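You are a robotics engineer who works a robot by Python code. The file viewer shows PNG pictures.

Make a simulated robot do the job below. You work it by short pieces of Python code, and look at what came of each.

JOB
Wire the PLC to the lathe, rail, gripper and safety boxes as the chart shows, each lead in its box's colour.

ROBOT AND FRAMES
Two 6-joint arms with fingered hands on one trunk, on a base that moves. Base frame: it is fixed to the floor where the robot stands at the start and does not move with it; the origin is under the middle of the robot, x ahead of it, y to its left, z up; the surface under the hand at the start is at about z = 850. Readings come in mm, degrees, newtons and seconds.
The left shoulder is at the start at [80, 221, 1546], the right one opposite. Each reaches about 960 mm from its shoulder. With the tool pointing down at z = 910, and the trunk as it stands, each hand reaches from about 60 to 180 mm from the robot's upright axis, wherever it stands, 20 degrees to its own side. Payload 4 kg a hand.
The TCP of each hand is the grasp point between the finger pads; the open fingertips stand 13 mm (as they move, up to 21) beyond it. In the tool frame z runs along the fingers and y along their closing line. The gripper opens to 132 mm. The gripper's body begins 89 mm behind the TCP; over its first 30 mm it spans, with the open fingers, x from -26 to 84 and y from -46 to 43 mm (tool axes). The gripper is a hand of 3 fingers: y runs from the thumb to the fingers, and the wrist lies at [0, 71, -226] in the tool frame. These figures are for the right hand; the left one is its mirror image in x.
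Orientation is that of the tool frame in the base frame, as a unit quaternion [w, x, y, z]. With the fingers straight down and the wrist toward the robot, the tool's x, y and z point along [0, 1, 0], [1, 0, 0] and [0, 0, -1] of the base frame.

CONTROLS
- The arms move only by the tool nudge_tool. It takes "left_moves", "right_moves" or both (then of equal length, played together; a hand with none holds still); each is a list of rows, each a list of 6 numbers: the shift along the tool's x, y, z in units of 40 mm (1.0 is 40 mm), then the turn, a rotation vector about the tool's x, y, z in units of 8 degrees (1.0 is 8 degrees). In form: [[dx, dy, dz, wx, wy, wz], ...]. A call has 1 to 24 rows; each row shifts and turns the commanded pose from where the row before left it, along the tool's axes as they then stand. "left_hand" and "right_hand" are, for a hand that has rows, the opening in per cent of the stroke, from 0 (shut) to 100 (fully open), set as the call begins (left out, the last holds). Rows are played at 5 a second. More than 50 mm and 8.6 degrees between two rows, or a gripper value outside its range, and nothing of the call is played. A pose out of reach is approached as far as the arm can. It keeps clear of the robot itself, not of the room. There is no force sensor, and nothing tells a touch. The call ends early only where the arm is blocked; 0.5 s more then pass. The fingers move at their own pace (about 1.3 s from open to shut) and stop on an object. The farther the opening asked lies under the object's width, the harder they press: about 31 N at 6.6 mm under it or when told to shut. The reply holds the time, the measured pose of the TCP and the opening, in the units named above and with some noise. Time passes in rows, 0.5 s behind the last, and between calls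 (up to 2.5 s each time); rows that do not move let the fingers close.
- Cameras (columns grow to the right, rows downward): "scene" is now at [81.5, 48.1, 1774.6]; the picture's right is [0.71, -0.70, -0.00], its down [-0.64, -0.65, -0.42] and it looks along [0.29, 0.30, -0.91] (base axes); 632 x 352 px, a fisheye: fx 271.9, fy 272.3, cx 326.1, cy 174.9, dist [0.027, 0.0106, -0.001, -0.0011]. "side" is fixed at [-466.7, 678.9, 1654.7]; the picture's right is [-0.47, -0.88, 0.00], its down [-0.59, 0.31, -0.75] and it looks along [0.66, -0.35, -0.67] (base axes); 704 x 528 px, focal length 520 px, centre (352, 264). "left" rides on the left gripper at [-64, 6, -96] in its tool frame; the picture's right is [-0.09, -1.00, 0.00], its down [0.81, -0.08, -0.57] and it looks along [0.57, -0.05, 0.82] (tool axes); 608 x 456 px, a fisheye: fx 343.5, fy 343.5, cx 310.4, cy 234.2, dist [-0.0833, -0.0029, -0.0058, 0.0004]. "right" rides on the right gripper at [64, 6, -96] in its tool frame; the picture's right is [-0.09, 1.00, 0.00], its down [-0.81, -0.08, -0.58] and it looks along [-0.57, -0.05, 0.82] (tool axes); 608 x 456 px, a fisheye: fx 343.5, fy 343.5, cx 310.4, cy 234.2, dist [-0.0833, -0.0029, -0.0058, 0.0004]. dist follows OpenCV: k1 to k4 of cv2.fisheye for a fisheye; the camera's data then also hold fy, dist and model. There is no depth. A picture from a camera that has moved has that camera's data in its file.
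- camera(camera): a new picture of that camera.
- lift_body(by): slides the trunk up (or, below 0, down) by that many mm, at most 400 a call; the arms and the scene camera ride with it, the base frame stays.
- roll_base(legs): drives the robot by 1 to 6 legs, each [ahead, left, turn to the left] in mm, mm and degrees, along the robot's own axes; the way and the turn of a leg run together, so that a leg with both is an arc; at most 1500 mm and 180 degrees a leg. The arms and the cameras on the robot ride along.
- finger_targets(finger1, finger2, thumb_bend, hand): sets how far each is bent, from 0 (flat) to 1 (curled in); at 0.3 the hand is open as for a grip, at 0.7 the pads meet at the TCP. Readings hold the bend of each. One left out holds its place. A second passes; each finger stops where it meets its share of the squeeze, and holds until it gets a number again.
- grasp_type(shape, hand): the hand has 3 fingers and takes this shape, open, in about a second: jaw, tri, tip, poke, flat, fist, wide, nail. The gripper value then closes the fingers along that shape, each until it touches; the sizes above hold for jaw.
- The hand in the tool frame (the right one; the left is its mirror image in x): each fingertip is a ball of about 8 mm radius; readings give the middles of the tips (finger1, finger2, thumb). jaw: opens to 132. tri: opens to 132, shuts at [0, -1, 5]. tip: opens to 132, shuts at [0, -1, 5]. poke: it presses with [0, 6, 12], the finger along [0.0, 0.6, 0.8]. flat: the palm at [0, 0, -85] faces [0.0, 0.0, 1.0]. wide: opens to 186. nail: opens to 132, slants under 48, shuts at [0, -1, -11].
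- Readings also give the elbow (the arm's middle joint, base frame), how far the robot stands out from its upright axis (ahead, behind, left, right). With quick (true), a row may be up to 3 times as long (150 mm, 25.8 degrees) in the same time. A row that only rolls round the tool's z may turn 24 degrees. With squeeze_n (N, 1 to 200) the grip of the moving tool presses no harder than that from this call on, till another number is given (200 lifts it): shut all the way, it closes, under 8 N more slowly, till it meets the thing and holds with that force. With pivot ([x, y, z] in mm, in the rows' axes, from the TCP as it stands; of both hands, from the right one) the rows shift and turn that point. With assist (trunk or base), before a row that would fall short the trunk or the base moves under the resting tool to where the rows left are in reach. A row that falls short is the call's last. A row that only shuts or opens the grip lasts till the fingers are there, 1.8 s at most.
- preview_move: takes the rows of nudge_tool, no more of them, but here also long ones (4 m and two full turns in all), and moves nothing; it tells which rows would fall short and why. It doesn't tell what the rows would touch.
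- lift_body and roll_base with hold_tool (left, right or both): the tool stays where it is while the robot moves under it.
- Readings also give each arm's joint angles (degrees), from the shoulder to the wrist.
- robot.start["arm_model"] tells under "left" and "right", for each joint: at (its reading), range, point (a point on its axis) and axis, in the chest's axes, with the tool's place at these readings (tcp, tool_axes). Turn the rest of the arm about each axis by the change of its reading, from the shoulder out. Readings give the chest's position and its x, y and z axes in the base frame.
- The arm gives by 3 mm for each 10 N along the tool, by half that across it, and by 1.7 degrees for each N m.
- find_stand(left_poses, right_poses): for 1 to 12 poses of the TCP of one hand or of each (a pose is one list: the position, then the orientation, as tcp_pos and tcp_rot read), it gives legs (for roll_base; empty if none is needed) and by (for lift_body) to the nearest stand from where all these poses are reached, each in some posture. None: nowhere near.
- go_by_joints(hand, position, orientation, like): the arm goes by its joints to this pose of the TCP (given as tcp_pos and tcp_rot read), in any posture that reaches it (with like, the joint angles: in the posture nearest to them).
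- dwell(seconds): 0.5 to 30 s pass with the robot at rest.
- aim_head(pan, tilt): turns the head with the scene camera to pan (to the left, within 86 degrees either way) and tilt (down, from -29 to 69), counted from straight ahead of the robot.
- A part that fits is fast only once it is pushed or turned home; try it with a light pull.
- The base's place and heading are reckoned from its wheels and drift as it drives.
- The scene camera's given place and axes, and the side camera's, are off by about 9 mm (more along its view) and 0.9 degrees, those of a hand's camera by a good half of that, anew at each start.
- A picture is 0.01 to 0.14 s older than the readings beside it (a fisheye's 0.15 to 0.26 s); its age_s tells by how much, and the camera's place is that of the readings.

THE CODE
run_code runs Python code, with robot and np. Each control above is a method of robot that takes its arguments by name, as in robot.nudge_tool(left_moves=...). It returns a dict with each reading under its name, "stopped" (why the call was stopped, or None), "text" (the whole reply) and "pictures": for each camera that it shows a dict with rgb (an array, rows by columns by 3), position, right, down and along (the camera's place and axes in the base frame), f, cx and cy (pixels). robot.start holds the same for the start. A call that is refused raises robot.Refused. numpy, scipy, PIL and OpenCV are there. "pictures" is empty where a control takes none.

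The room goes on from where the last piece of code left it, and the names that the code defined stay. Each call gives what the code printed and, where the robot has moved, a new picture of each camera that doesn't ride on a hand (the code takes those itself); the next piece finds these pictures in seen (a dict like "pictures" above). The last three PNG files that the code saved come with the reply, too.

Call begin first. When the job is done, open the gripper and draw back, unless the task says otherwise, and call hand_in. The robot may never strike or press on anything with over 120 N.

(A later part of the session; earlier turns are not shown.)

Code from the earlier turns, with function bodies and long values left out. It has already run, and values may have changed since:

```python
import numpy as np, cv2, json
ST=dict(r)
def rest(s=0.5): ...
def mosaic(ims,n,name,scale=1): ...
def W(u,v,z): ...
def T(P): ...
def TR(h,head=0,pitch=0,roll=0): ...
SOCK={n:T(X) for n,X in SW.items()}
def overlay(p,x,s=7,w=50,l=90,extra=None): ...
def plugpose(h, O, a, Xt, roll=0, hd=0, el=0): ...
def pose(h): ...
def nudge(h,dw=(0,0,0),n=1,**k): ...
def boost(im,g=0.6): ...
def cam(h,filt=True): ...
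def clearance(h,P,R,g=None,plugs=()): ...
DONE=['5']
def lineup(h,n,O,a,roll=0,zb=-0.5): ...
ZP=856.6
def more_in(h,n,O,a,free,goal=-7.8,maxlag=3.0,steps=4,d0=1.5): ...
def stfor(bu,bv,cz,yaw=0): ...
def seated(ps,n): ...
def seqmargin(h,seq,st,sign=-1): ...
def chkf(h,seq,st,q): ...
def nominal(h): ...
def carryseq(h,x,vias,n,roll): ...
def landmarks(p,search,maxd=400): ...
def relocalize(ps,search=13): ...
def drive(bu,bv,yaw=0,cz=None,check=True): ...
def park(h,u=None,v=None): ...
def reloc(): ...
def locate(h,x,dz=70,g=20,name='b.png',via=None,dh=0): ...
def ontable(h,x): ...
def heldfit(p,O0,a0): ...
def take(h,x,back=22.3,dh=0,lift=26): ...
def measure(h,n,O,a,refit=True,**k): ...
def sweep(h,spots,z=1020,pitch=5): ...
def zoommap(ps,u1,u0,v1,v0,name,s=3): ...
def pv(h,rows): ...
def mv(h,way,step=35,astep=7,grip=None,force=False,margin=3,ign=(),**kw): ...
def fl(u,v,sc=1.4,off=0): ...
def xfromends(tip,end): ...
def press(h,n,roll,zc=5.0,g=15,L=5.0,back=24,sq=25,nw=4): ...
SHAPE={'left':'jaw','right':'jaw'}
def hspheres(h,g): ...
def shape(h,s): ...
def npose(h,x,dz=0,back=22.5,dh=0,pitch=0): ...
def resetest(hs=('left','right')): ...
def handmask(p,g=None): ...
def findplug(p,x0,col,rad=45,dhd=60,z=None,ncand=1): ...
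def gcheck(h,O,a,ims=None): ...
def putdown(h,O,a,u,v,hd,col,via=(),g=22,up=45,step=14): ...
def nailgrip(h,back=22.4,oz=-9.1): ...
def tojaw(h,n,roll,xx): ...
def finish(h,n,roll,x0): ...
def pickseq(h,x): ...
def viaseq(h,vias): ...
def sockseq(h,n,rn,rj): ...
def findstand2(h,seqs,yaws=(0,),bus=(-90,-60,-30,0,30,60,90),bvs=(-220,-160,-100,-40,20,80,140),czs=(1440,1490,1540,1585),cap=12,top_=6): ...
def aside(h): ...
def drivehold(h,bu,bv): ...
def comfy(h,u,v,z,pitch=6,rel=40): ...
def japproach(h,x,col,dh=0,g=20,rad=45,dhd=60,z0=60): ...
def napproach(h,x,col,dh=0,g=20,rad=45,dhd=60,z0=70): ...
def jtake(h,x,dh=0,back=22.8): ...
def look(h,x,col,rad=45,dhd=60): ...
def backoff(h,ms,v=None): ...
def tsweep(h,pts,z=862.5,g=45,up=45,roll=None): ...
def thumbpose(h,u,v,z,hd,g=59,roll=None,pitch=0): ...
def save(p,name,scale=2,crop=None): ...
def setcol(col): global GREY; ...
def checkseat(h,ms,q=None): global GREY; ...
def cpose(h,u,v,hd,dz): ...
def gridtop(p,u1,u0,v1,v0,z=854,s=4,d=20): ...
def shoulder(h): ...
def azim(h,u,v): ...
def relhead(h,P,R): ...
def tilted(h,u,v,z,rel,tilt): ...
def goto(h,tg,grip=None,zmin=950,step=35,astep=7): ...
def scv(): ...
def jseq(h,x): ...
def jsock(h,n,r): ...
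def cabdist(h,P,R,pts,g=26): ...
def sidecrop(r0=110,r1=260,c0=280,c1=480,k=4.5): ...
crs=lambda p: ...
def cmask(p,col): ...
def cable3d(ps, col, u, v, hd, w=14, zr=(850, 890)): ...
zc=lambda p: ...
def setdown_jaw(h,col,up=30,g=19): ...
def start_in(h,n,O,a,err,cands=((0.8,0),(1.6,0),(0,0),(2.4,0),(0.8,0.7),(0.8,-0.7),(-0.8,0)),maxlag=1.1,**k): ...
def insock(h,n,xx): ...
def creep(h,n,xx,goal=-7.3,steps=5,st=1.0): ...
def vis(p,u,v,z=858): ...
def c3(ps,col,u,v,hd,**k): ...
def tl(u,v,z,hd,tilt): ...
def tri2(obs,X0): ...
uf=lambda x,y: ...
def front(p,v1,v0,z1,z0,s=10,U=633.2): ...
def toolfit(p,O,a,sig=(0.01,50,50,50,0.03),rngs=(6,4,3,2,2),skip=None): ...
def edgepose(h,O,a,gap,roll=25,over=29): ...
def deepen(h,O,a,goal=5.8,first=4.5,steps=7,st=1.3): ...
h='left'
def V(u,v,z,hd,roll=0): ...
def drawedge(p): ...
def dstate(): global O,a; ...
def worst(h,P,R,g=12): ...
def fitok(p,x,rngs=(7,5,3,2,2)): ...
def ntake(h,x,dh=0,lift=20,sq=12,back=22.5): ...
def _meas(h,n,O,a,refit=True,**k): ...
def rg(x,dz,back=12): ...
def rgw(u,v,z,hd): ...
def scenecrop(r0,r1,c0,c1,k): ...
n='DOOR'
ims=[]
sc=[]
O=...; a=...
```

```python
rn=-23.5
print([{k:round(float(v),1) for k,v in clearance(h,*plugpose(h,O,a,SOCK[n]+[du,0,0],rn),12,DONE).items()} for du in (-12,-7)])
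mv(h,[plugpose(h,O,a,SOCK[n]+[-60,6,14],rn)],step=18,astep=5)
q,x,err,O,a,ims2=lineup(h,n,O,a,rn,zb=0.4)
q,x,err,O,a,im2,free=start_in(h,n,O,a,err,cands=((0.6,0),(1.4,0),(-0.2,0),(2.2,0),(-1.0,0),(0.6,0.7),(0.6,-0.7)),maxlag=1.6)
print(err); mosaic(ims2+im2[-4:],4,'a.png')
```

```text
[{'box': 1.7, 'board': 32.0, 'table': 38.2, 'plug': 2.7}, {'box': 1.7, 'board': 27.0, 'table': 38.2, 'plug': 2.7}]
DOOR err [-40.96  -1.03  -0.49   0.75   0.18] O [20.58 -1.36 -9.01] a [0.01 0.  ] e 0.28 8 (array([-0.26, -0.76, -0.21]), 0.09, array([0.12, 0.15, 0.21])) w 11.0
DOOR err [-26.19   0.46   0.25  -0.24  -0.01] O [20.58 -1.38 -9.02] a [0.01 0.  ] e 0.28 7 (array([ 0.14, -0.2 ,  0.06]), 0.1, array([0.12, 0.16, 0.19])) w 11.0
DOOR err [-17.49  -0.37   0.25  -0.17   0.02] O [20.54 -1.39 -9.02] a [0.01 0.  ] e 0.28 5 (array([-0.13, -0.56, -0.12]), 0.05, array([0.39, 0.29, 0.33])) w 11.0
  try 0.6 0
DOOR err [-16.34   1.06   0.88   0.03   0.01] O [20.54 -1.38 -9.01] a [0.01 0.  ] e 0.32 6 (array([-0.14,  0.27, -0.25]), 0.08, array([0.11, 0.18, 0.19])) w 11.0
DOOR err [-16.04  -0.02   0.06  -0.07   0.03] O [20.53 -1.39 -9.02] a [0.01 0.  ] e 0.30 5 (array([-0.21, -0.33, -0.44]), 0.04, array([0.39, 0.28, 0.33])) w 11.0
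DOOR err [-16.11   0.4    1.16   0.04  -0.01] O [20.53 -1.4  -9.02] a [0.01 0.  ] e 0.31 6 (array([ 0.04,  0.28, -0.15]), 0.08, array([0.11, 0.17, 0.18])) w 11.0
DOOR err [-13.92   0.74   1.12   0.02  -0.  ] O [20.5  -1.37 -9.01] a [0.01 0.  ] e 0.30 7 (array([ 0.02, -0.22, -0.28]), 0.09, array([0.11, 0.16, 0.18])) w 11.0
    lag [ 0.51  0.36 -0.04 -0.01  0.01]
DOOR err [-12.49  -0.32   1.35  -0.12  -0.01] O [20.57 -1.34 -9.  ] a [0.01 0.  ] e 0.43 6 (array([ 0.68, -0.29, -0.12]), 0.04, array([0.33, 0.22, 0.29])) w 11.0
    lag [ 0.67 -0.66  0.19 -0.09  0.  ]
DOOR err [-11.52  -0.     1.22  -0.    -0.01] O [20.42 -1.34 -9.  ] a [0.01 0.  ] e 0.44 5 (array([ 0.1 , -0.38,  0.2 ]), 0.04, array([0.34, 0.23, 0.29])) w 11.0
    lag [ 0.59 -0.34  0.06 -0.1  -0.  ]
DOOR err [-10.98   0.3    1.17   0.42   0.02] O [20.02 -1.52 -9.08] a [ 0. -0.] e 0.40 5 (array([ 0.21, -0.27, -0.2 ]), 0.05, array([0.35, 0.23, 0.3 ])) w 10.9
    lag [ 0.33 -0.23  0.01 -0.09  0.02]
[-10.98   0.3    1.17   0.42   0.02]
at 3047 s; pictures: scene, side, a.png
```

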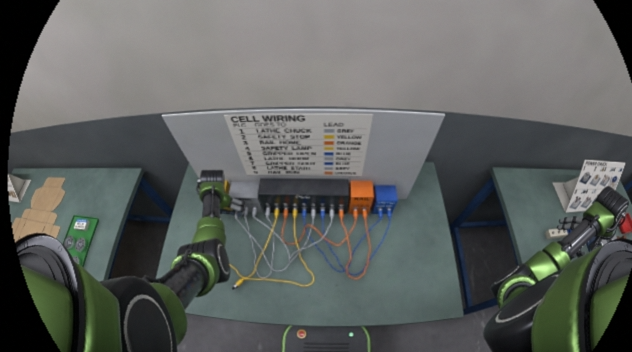

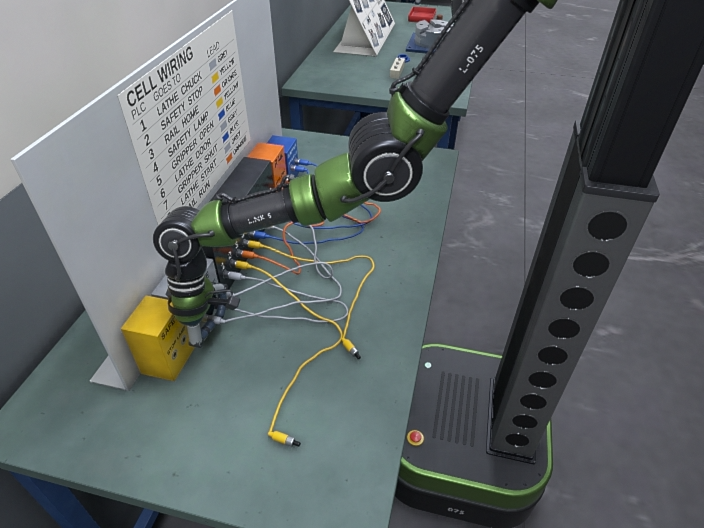

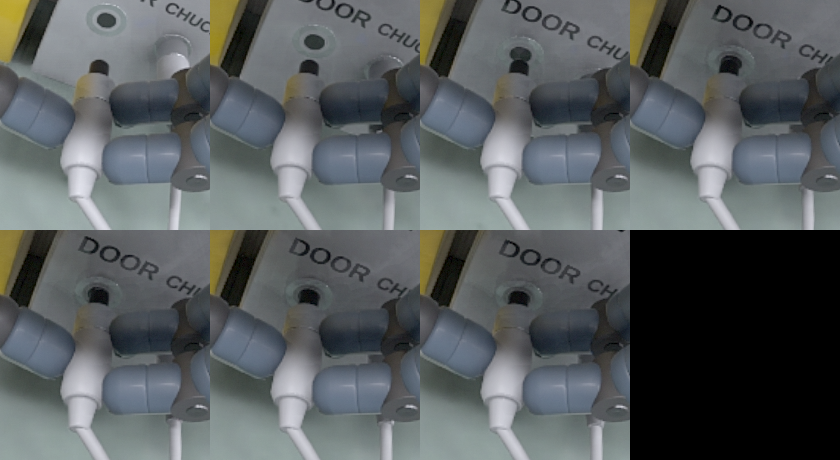

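```python
nudge(h,(0,-0.1,-0.4),contact=True)
q,x,err,d,im3=more_in(h,n,O,a,free,goal=-7.2,maxlag=2.4,steps=5,d0=1.5); print(err,d)
mosaic(im3[-4:]+[boost(overlay(q,x,s=6))],5,'a.png')
```

```text
DOOR err [-10.1    0.1    0.85  -0.14   0.08] O [19.81 -1.22 -8.95] a [0.01 0.  ] e 0.47 5 (array([ 0.3 , -0.22, -0.12]), 0.04, array([0.35, 0.22, 0.29])) w 10.9
    lag [-0.09 -0.    0.09 -0.09  0.09]
DOOR err [-8.92  0.17  0.36 -0.48  0.06] O [19.96 -1.28 -8.97] a [0.02 0.  ] e 0.67 5 (array([-0.28, -0.1 , -0.18]), 0.04, array([0.36, 0.23, 0.31])) w 11.0
    lag [-0.55  0.01 -0.41 -0.12  0.07]
DOOR err [-7.33 -0.02  0.82 -1.09  0.05] O [19.87 -0.9  -8.81] a [0.03 0.01] e 0.49 5 (array([ 0.11, -0.2 , -0.03]), 0.02, array([0.35, 0.22, 0.3 ])) w 11.0
    lag [-0.38  0.23  0.06 -0.09  0.05]
DOOR err [-6.8  -0.11  0.7  -1.22  0.06] O [19.78 -0.76 -8.75] a [0.03 0.01] e 0.61 5 (array([-0.6 ,  0.2 , -0.03]), 0.03, array([0.35, 0.22, 0.3 ])) w 11.0
    lag [-1.26  0.29 -0.06 -0.1   0.07]
[-6.8  -0.11  0.7  -1.22  0.06] [-1.26  0.29 -0.06 -0.1   0.07]
at 3053 s; pictures: scene, side, a.png
```

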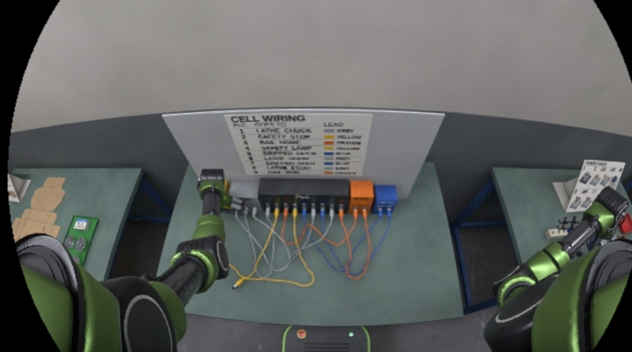

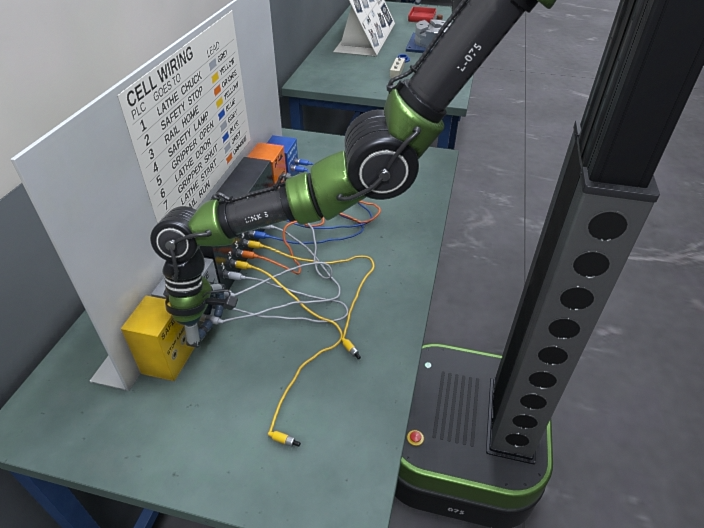

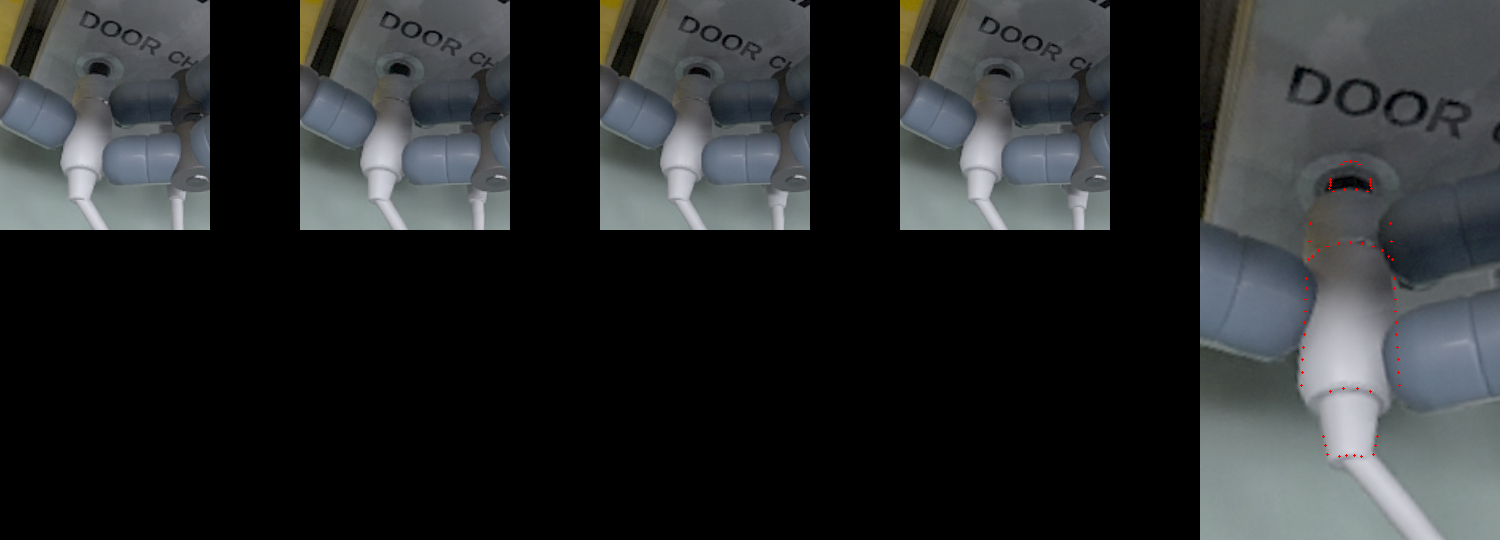

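```python
nudge(h,(min(0,d[0]+0.3),d[1]*.7,d[2]*.7),contact=True)
x1,im=tojaw(h,n,-20,np.r_[SOCK[n]+[err[0]+0.4,0,0],0,1])
q,xx,O,a,free,ims=finish(h,n,-20,x1); mosaic([im]+ims,6,'a.png'); print(DONE)
if n in DONE: im=backoff(h,['DOOR','CHUCK','START'],v=195); save(im,'b.png',1.5)
```

```text
let go [-6.15  0.1  -0.03 -0.87  1.97] 0.37
free plug [-5.85  0.12 -0.2  -0.74  2.59] 0.31
before closing [-5.85  0.19 -0.25 -0.88  2.82] 0.25 (array([22.53, -1.2 ,  7.38]), array([ 1.  , -0.03,  0.07]))
closed [-5.82  0.19 -0.18 -1.47  2.02] 0.18 [22.63 -1.04  6.87] [ 1.   -0.02  0.09] 12.9
  plug [-5.81  0.82 -0.76 -0.03  0.21] e 0.12 slip -0.49 lag [-3.48  0.49 -1.12] w 12.5 5
  plug [-4.31  0.57 -1.03 -0.41 -0.06] e 0.15 slip -0.92 lag [-4.34  0.26 -1.29] w 12.1 6
  plug [-2.5   0.95 -0.95 -0.17 -0.06] e 0.17 slip -1.13 lag [-4.27  0.13 -1.2 ] w 12.2 6
  plug [-0.02  0.88 -0.53  0.27 -0.01] e 0.13 slip -0.88 lag [-4.08 -0.16 -0.81] w 12.3 6
  plug [ 0.03  0.89 -0.6   0.46 -0.24] e 0.13 slip -1.03 lag [-5.08 -0.28 -0.79] w 12.3 6
  plug [ 0.    1.   -0.29  0.55  0.22] e 0.14 slip -0.39 lag [ 0.5  -0.06 -0.12] w 12.2 6
  plug [-0.12  1.07 -1.01  0.22 -0.04] e 0.14 slip -0.95 lag [-4.34 -0.27 -0.73] w 12.6 6
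SEATED DOOR [-0.69  0.2  -0.05 -0.23  0.07] 0.32
['5', 'OPEN', '6', '7', 'SHUT', '4', '3', 'HOME', '8', '9', 'RUN', '2', '1', 'START', 'CHUCK', 'DOOR']
seat {'DOOR': (-0.8, 0.24), 'CHUCK': (-0.18, 0.25), 'START': (-0.0, 0.28)}
at 3098 s; pictures: scene, side, a.png, b.png
```

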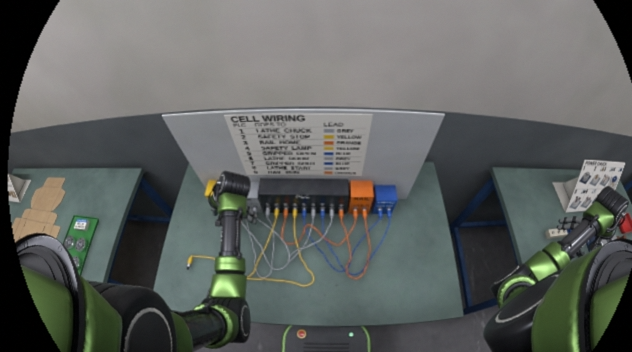

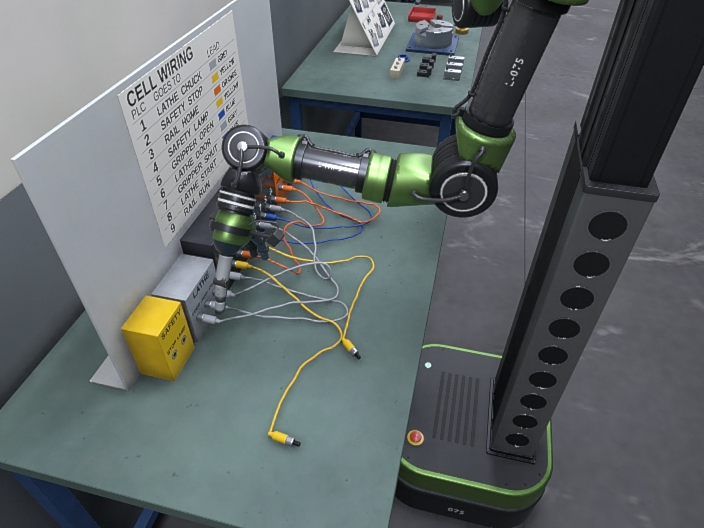

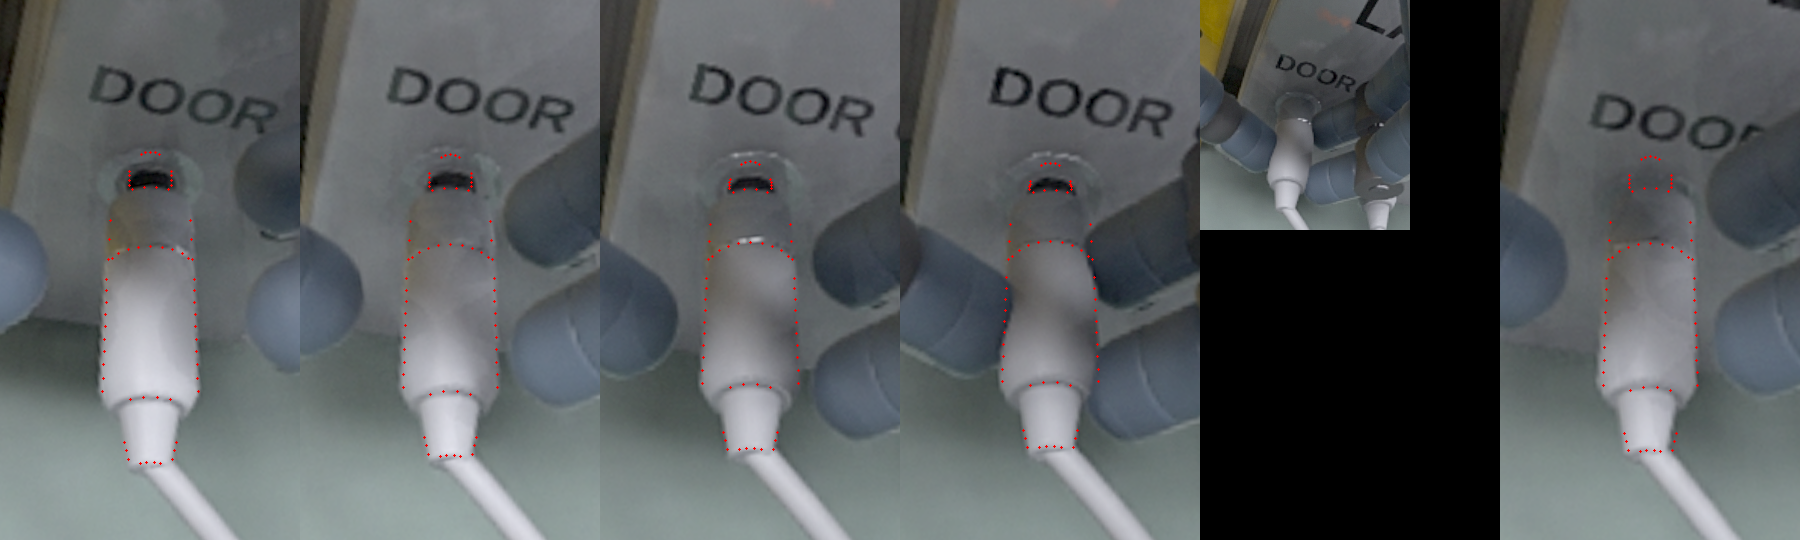

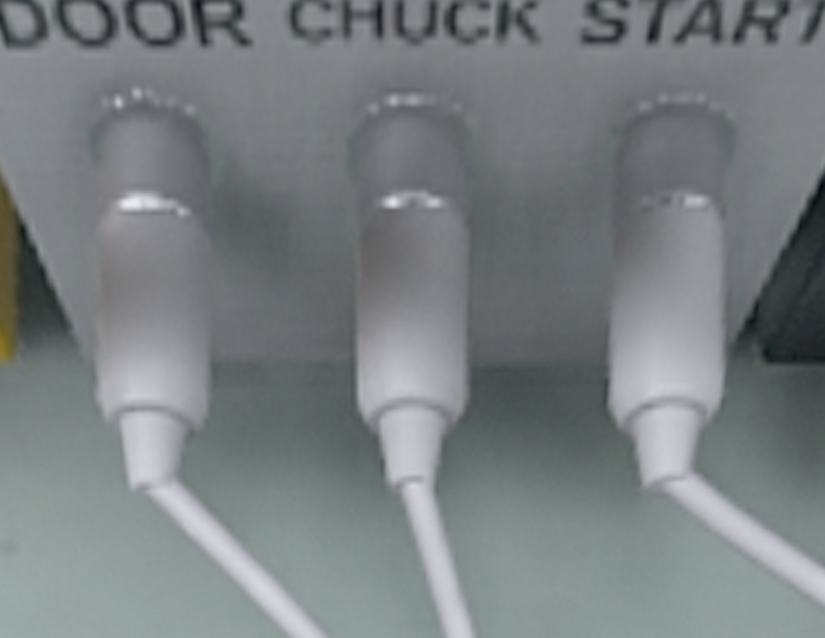

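```python
setcol('g'); goto(h,(W(570,235,965),TR(h,0,8)),grip=15)
q,xx,ims=press(h,'DOOR',-20,L=6.2,nw=3); mosaic(ims,5,'a.png')
im=backoff(h,['DOOR','CHUCK','START'],v=195); save(im,'b.png',1.5)
```

```text
before DOOR [-0.84  0.13 -0.03 -0.15  0.04] 0.33 6
at grip, off [-0.17  0.43 -0.87]
closed [23.58 -0.44  5.85] [ 1.   -0.01  0.08] 12.5 [-0.23 -0.67 -0.24]
  plug [ 0.63  0.27 -0.12 -0.2  -0.21] e 0.19 slip 1.20 lag [-3.45 -0.71 -0.23] w 12.5 6
  plug [ 0.47  0.52 -0.54  0.76 -0.09] e 0.21 slip 0.69 lag [-5.1  -0.99 -0.7 ] w 12.5 6
  plug [ 0.59  0.28 -0.8   0.43 -0.2 ] e 0.24 slip 0.64 lag [-6.01 -1.09 -0.92] w 12.2 6
after DOOR [-0.01 -0.02  0.03  0.03 -0.03] 0.32
seat {'DOOR': (0.06, 0.22), 'CHUCK': (-0.23, 0.25), 'START': (0.06, 0.28)}
at 3124 s; pictures: scene, side, a.png, b.png
```

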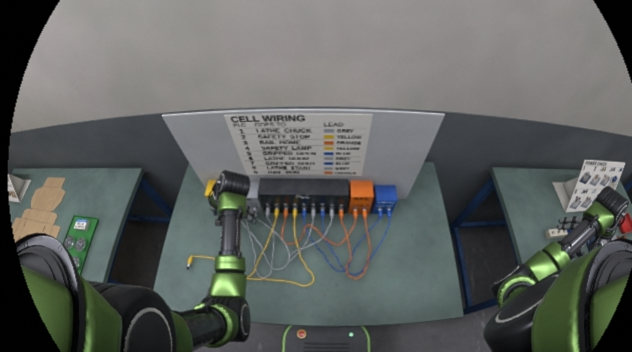

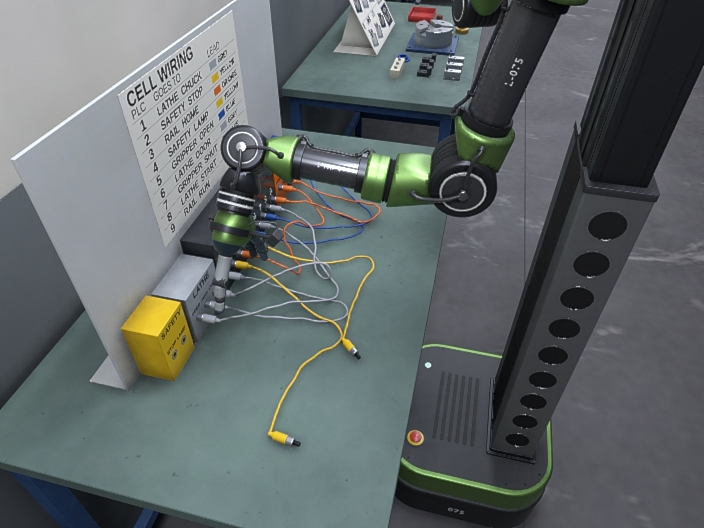

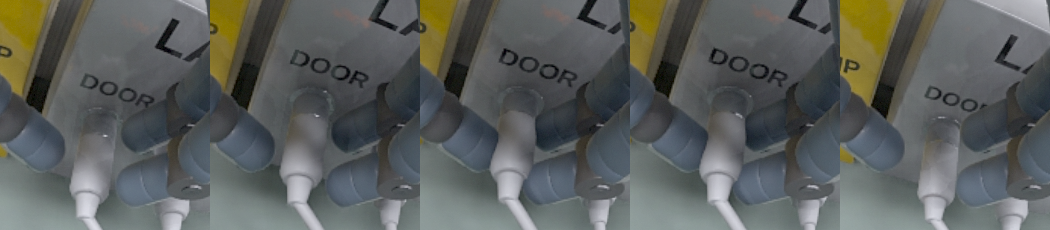

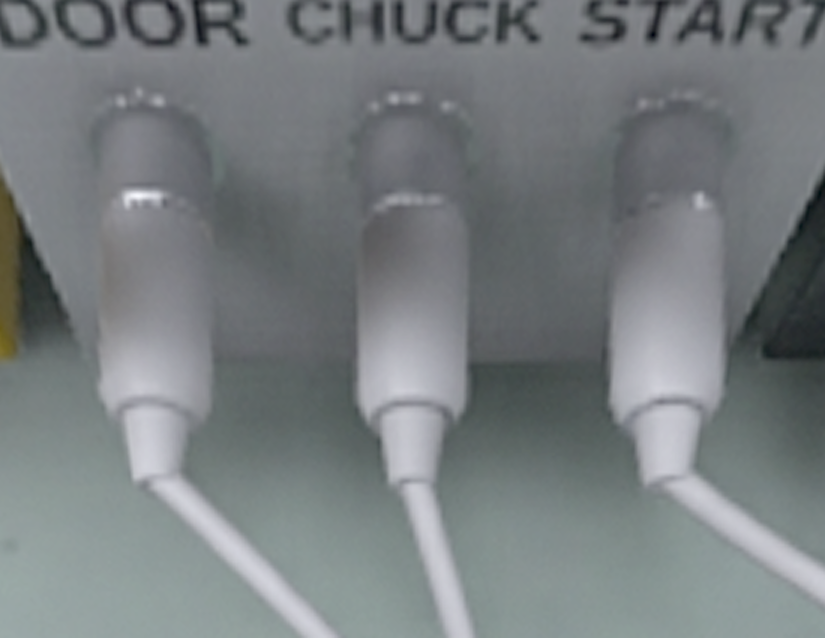

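```python
n='LAMP'; setcol('y'); x=np.array([324,202,ZP,140,0.]); SHAPE[h]='nail'
print([{k:round(float(v),1) for k,v in clearance(h,*plugpose(h,*nailgrip(h),SOCK[n]+[-6,0,0],r),12,DONE).items()} for r in (-10,-15,-20)])
for bu,bv in ((35,-133),(35,-60),(0,-60),(35,0),(0,0),(-30,0),(35,60),(0,60),(-30,60)):
    st=stfor(bu-5,bv,1585,0); print(bu,bv,[round(float(seqmargin(h,s,st)[0]),1) for s in (pickseq(h,x),sockseq(h,'LAMP',-15,-12),pickseq(h,[381,407,ZP,172,0]),sockseq(h,'STOP',-27,-20))])
SHAPE[h]='jaw'
```

```text
[{'box': 5.4, 'board': 28.2, 'table': 41.1, 'plug': 8.1}, {'box': 5.4, 'board': 28.2, 'table': 39.9, 'plug': 11.2}, {'box': 4.0, 'board': 28.2, 'table': 38.7, 'plug': 14.5}]
35 -133 [-5.7, 21.8, 3.6, -50.0]
35 -60 [-1.2, 30.9, 1.8, 18.9]
0 -60 [-0.8, 13.4, 4.6, -50.0]
35 0 [4.3, 33.9, 2.9, 28.0]
0 0 [4.1, 19.3, 5.2, 7.0]
-30 0 [4.2, -50.0, 7.5, -50.0]
35 60 [10.8, 30.3, 5.8, 32.7]
0 60 [9.8, 20.5, 7.8, 16.5]
-30 60 [9.4, -50.0, 9.6, -50.0]
at 3124 s; pictures: none, as the robot has not moved
```

```python
print(T(pose('right')[0]))
mv(h,(W(500,130,1030),TR(h,-10,14)),grip=100)
drive(28,80,0,1585); rest(); mv(h,(W(530,270,1020),TR(h,-10,14))); rest(); relocalize([cam(h)])
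x,p=napproach(h,np.array([324,202,ZP,140,0.]),'y',g=18,rad=30,dhd=30)
```

```text
[ 363.59 -932.58 1196.1 ]
base [  31.08   80.41   -0.21 1584.9 ]
reloc [12] [2.06 2.77] 0.12 rms 0.27
reloc [12] [ 0.02 -0.  ] 0.0 rms 0.26
look [322.15 201.25 856.6  138.27   0.  ] score 1.49 e 0.24
at 3139 s; pictures: scene, side, b.png
```

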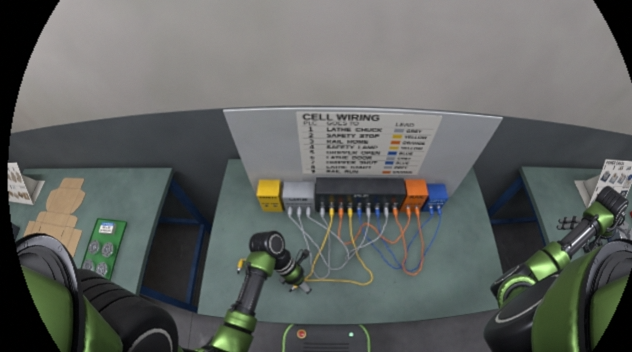

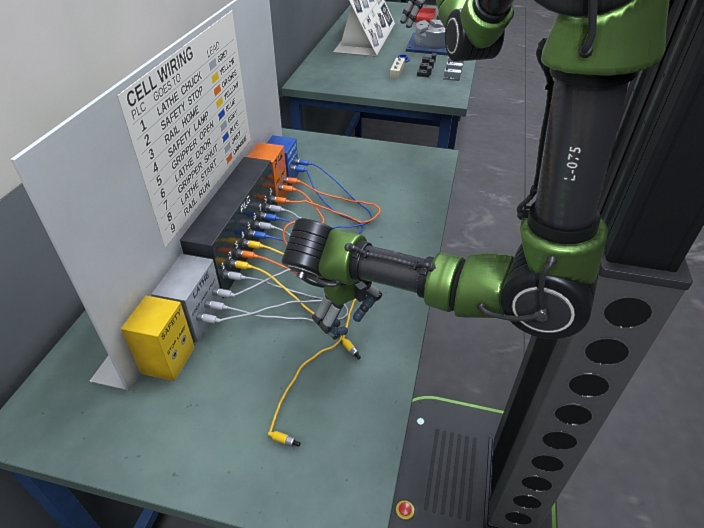

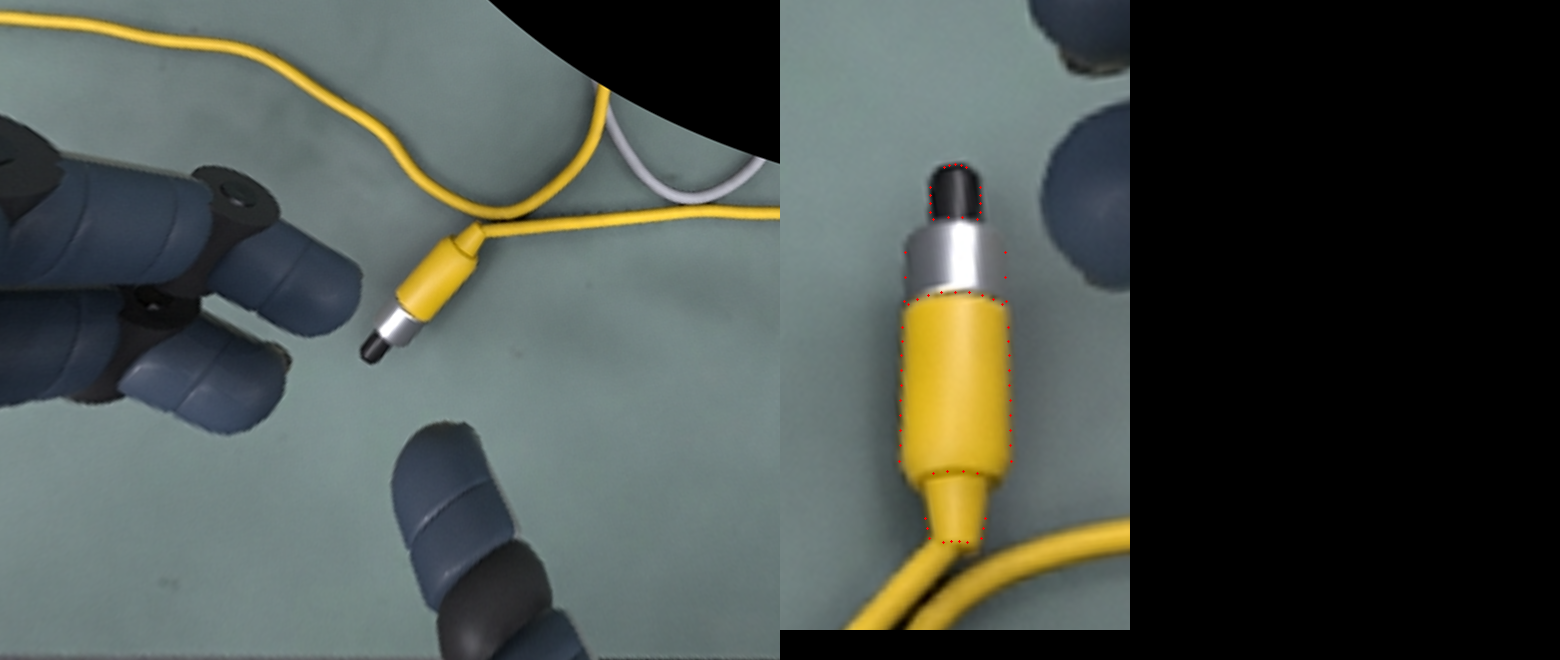

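```python
O,a,ims=ntake(h,x,back=21.3); mosaic(ims,4,'a.png')
```

```text
O [20.87 -0.11 -9.14] a [ 1.  0. -0.] e 0.37 z 847.4
held [22.42 -1.85 -9.14] [ 1.    0.01 -0.  ] 0.44 14.0
lifted [21.44 -1.83 -9.14] [ 1.    0.01 -0.  ] 0.55 11.2
at 3148 s; pictures: scene, side, a.png
```

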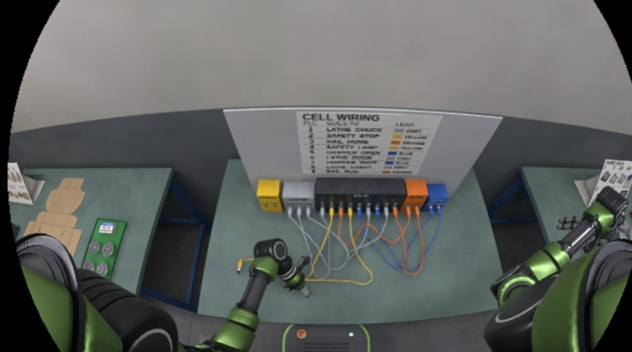

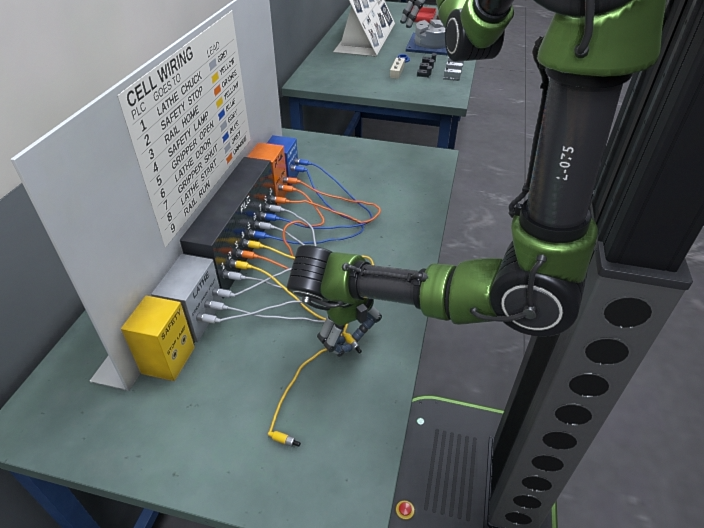

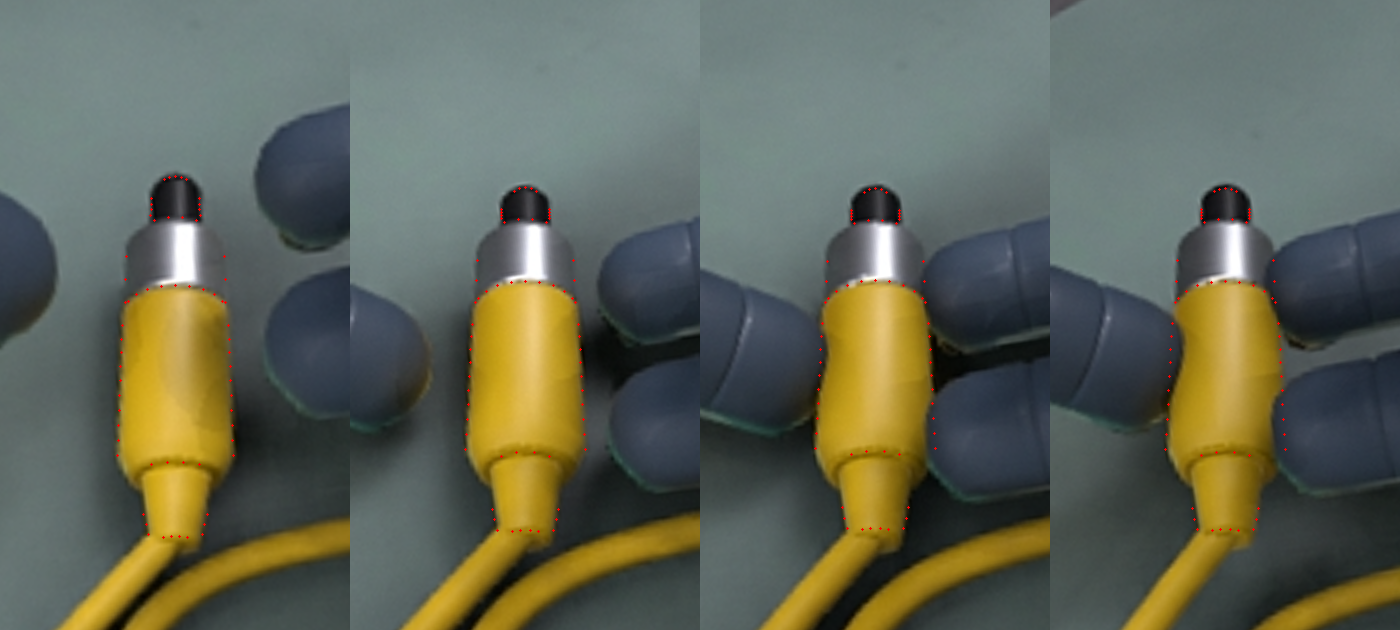

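```python
sc=[]; ims=[]
for w in ([tl(335,205,930,130,15)],[tl(365,245,1000,95,35)],[tl(440,280,1015,60,25)],[V(540,290,960,20,-10)]):
    mv(h,w,step=12,astep=4); O,a,ok=gcheck(h,O,a,ims); sc.append(scenecrop(190,320,210,430,3.6))
    if ST[h+'_grip_width']<9.5: break
mosaic(sc,2,'a.png')
```

```text
grip [21.45 -1.74 -9.13] [ 1.  0. -0.] e 0.67 w 11.2 at [319.11 221.58 933.98 128.86 -13.44]
  grip [21.32 -1.75 -9.12] [1.   0.01 0.01] e 0.58 w 11.1 at [ 358.37  266.8  1003.3    91.42   -9.47]
  grip [21.26 -1.8  -9.15] [1.   0.01 0.  ] e 0.61 w 11.1 at [ 444.01  299.59 1026.55   61.41   11.01]
  grip [21.01 -1.71 -9.13] [1. 0. 0.] e 0.59 w 11.1 at [539.28 289.91 959.71  20.71  -0.31]
at 3160 s; pictures: scene, side, a.png
```

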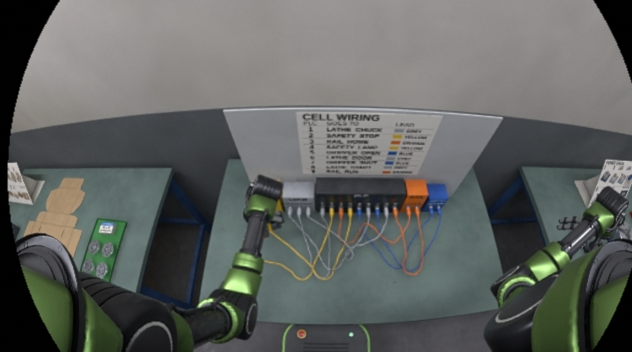

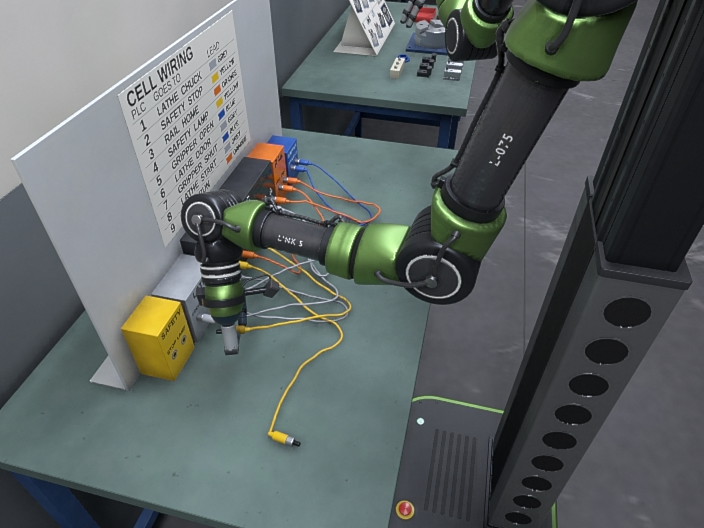

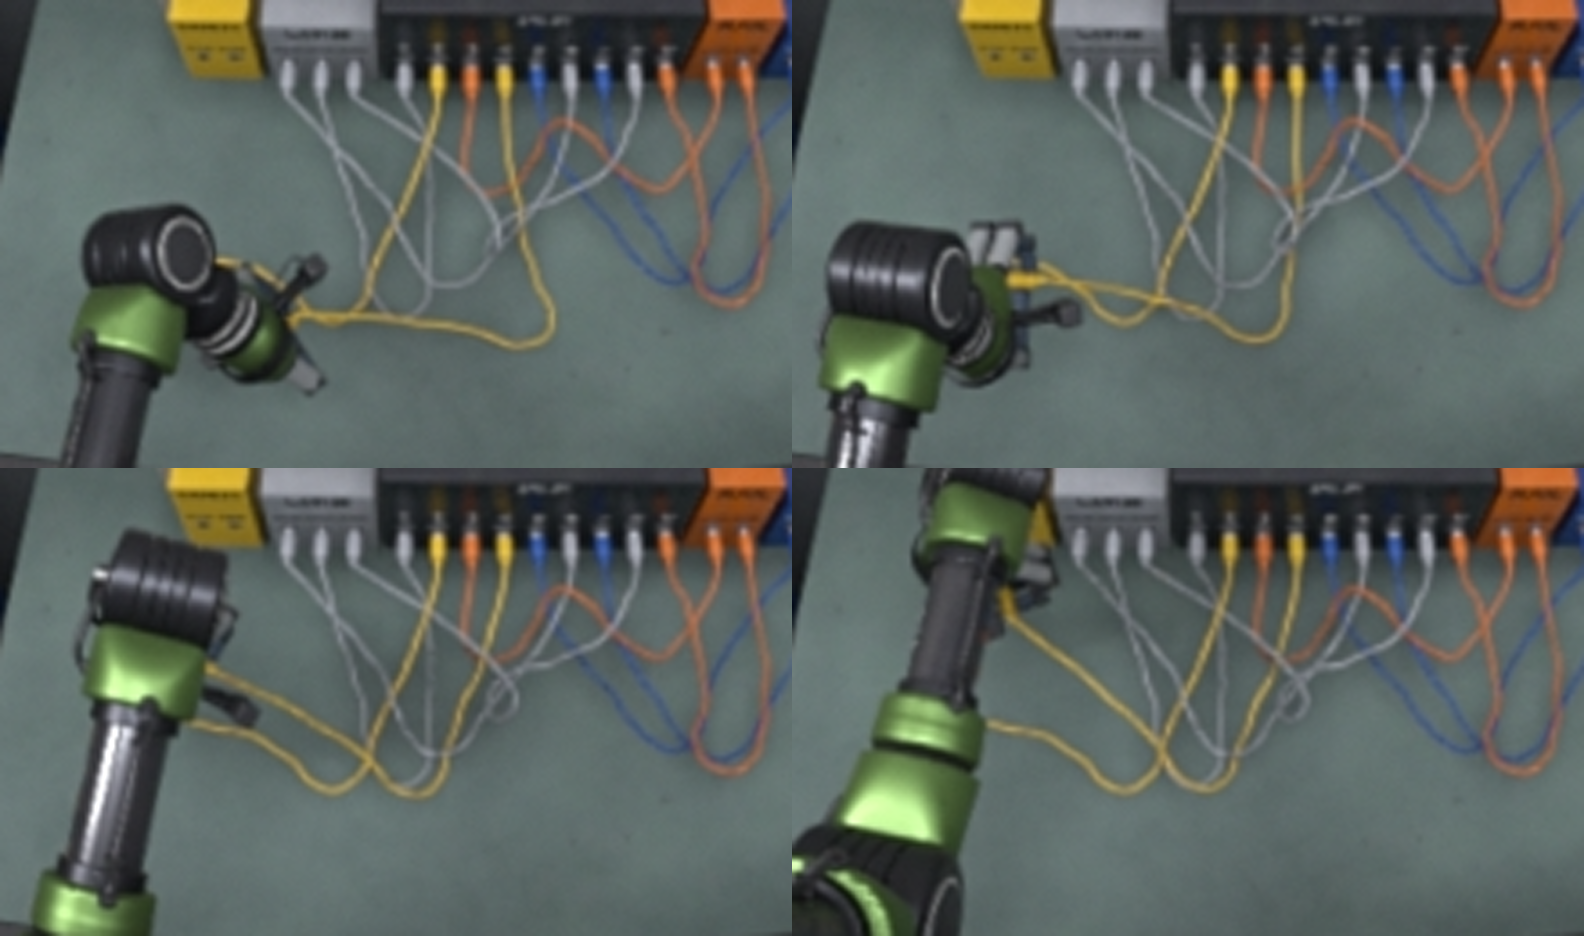

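```python
rn=-14
mv(h,[plugpose(h,O,a,SOCK[n]+[-60,4,14],rn)],step=18,astep=5)
q,x,err,O,a,ims2=lineup(h,n,O,a,rn,zb=0.3)
q,x,err,O,a,im2,free=start_in(h,n,O,a,err,cands=((0.4,0),(1.2,0),(-0.4,0),(2.0,0),(-1.2,0),(0.4,0.7),(0.4,-0.7)),maxlag=1.6)
print(err); mosaic(ims2+im2[-4:],4,'a.png')
```

```text
LAMP err [-42.01  -1.1    0.18   0.01  -0.05] O [20.9  -1.66 -9.12] a [-0.  0.] e 0.63 6 (array([ 0.18, -0.71, -0.44]), 0.1, array([0.14, 0.22, 0.24])) w 11.1
LAMP err [-25.38   1.09  -0.63   0.14  -0.04] O [20.83 -1.73 -9.14] a [-0.  0.] e 0.68 7 (array([ 0.91, -0.11, -0.39]), 0.12, array([0.12, 0.18, 0.2 ])) w 11.1
LAMP err [-17.47   0.01   0.35   0.09  -0.04] O [20.87 -1.71 -9.13] a [-0.  0.] e 0.58 6 (array([ 0.54, -0.29, -0.42]), 0.13, array([0.12, 0.18, 0.18])) w 11.1
  try 0.4 0
LAMP err [-15.46  -0.79   0.71  -0.08  -0.04] O [20.96 -1.68 -9.12] a [0. 0.] e 0.54 6 (array([ 1.37, -0.99, -0.32]), 0.13, array([0.11, 0.18, 0.18])) w 11.1
LAMP err [-16.7    0.51   0.13  -0.01  -0.01] O [20.9  -1.68 -9.12] a [-0.  0.] e 0.53 6 (array([ 1.23, -0.31, -0.72]), 0.13, array([0.12, 0.18, 0.18])) w 11.1
LAMP err [-15.58  -0.6    0.48  -0.05  -0.  ] O [20.95 -1.68 -9.12] a [0. 0.] e 0.55 6 (array([ 1.57, -0.68, -0.74]), 0.12, array([0.11, 0.18, 0.18])) w 11.1
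LAMP err [-14.57   0.49   0.19  -0.01   0.01] O [20.98 -1.69 -9.13] a [-0.  0.] e 0.57 6 (array([ 1.02, -0.45, -0.41]), 0.13, array([0.11, 0.18, 0.18])) w 11.1
    lag [-0.21  1.07 -0.29 -0.01  0.01]
LAMP err [-13.43   0.57   0.58  -0.02  -0.  ] O [20.97 -1.71 -9.13] a [-0.  0.] e 0.52 6 (array([ 1.01,  0.17, -0.48]), 0.14, array([0.11, 0.18, 0.18])) w 11.1
    lag [-0.26  1.13  0.09 -0.01 -0.  ]
LAMP err [-12.4    0.67   0.91   0.03   0.01] O [20.96 -1.74 -9.14] a [-0.  0.] e 0.86 6 (array([ 1.14, -0.02, -0.26]), 0.12, array([0.11, 0.17, 0.17])) w 11.1
    lag [-0.41  1.21  0.42 -0.    0.01]
LAMP err [-12.4    0.27   1.31  -0.29  -0.03] O [19.98 -1.35 -9.04] a [0. 0.] e 0.99 6 (array([ 0.93, -0.29,  0.23]), 0.13, array([0.11, 0.17, 0.17])) w 10.6
    lag [-0.64  1.21  0.82 -0.02 -0.03]
LAMP err [-11.32   0.16   0.9    0.35  -0.03] O [20.04 -1.75 -9.14] a [-0.01  0.  ] e 0.73 6 (array([ 0.93, -0.69, -0.41]), 0.13, array([0.11, 0.17, 0.17])) w 10.6
    lag [-0.81  0.67  0.42  0.   -0.03]
[-11.32   0.16   0.9    0.35  -0.03]
at 3176 s; pictures: scene, side, a.png
```

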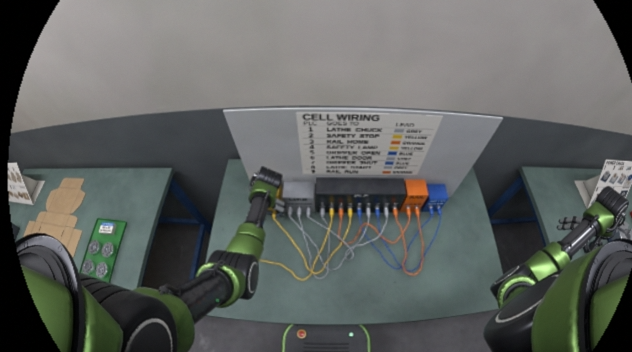

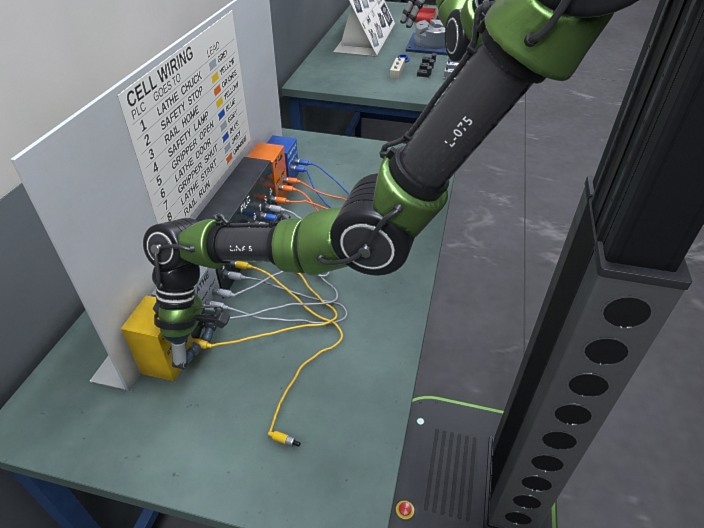

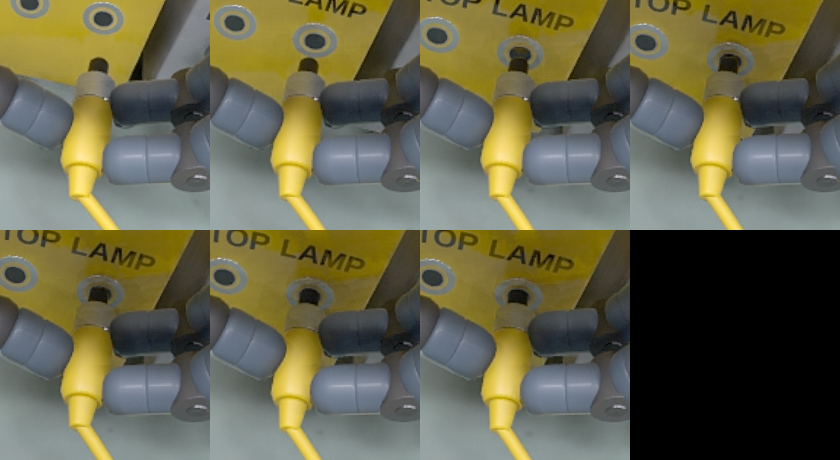

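```python
O=np.array([20.3,-1.72,-9.14])
q,x,err,d,im3=more_in(h,n,O,a,free,goal=-7.2,maxlag=2.6,steps=5,d0=1.4); print(err,d)
mosaic(im3[-4:]+[boost(overlay(q,x,s=6))],5,'a.png')
```

```text
LAMP err [-10.58   0.22   0.8    0.26   0.01] O [19.85 -1.71 -9.14] a [-0.01  0.  ] e 0.57 6 (array([ 0.8 , -0.27, -0.13]), 0.13, array([0.11, 0.17, 0.17])) w 10.6
    lag [-1.29  0.78  0.32  0.    0.01]
LAMP err [-10.52   0.28   1.02   0.4   -0.04] O [19.27 -1.67 -9.13] a [-0.01  0.  ] e 0.68 6 (array([ 0.78, -0.11, -0.03]), 0.16, array([0.11, 0.17, 0.17])) w 10.6
    lag [-2.04  0.88  0.54  0.01 -0.04]
LAMP err [-7.92  0.31  0.95  0.02  0.06] O [19.71 -1.62 -9.12] a [-0.  0.] e 0.82 6 (array([ 0.64, -0.25, -0.45]), 0.05, array([0.15, 0.16, 0.16])) w 10.6
    lag [-1.29  0.96  0.47 -0.05  0.06]
LAMP err [-7.7   0.42  0.33  0.9   0.04] O [19.59 -2.13 -9.25] a [-0.02 -0.  ] e 0.89 6 (array([-0.16, -0.94, -0.36]), 0.05, array([0.15, 0.16, 0.16])) w 10.6
    lag [-2.34  0.55 -0.15 -0.02  0.04]
LAMP err [-7.16  0.24  0.35  0.34  0.01] O [19.53 -1.81 -9.16] a [-0.01  0.  ] e 0.76 6 (array([-0.13, -0.83, -0.37]), 0.05, array([0.15, 0.16, 0.16])) w 10.6
    lag [-3.15  0.7  -0.13 -0.03  0.01]
[-7.16  0.24  0.35  0.34  0.01] [-3.15  0.7  -0.13 -0.03  0.01]
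at 3182 s; pictures: scene, side, a.png
```

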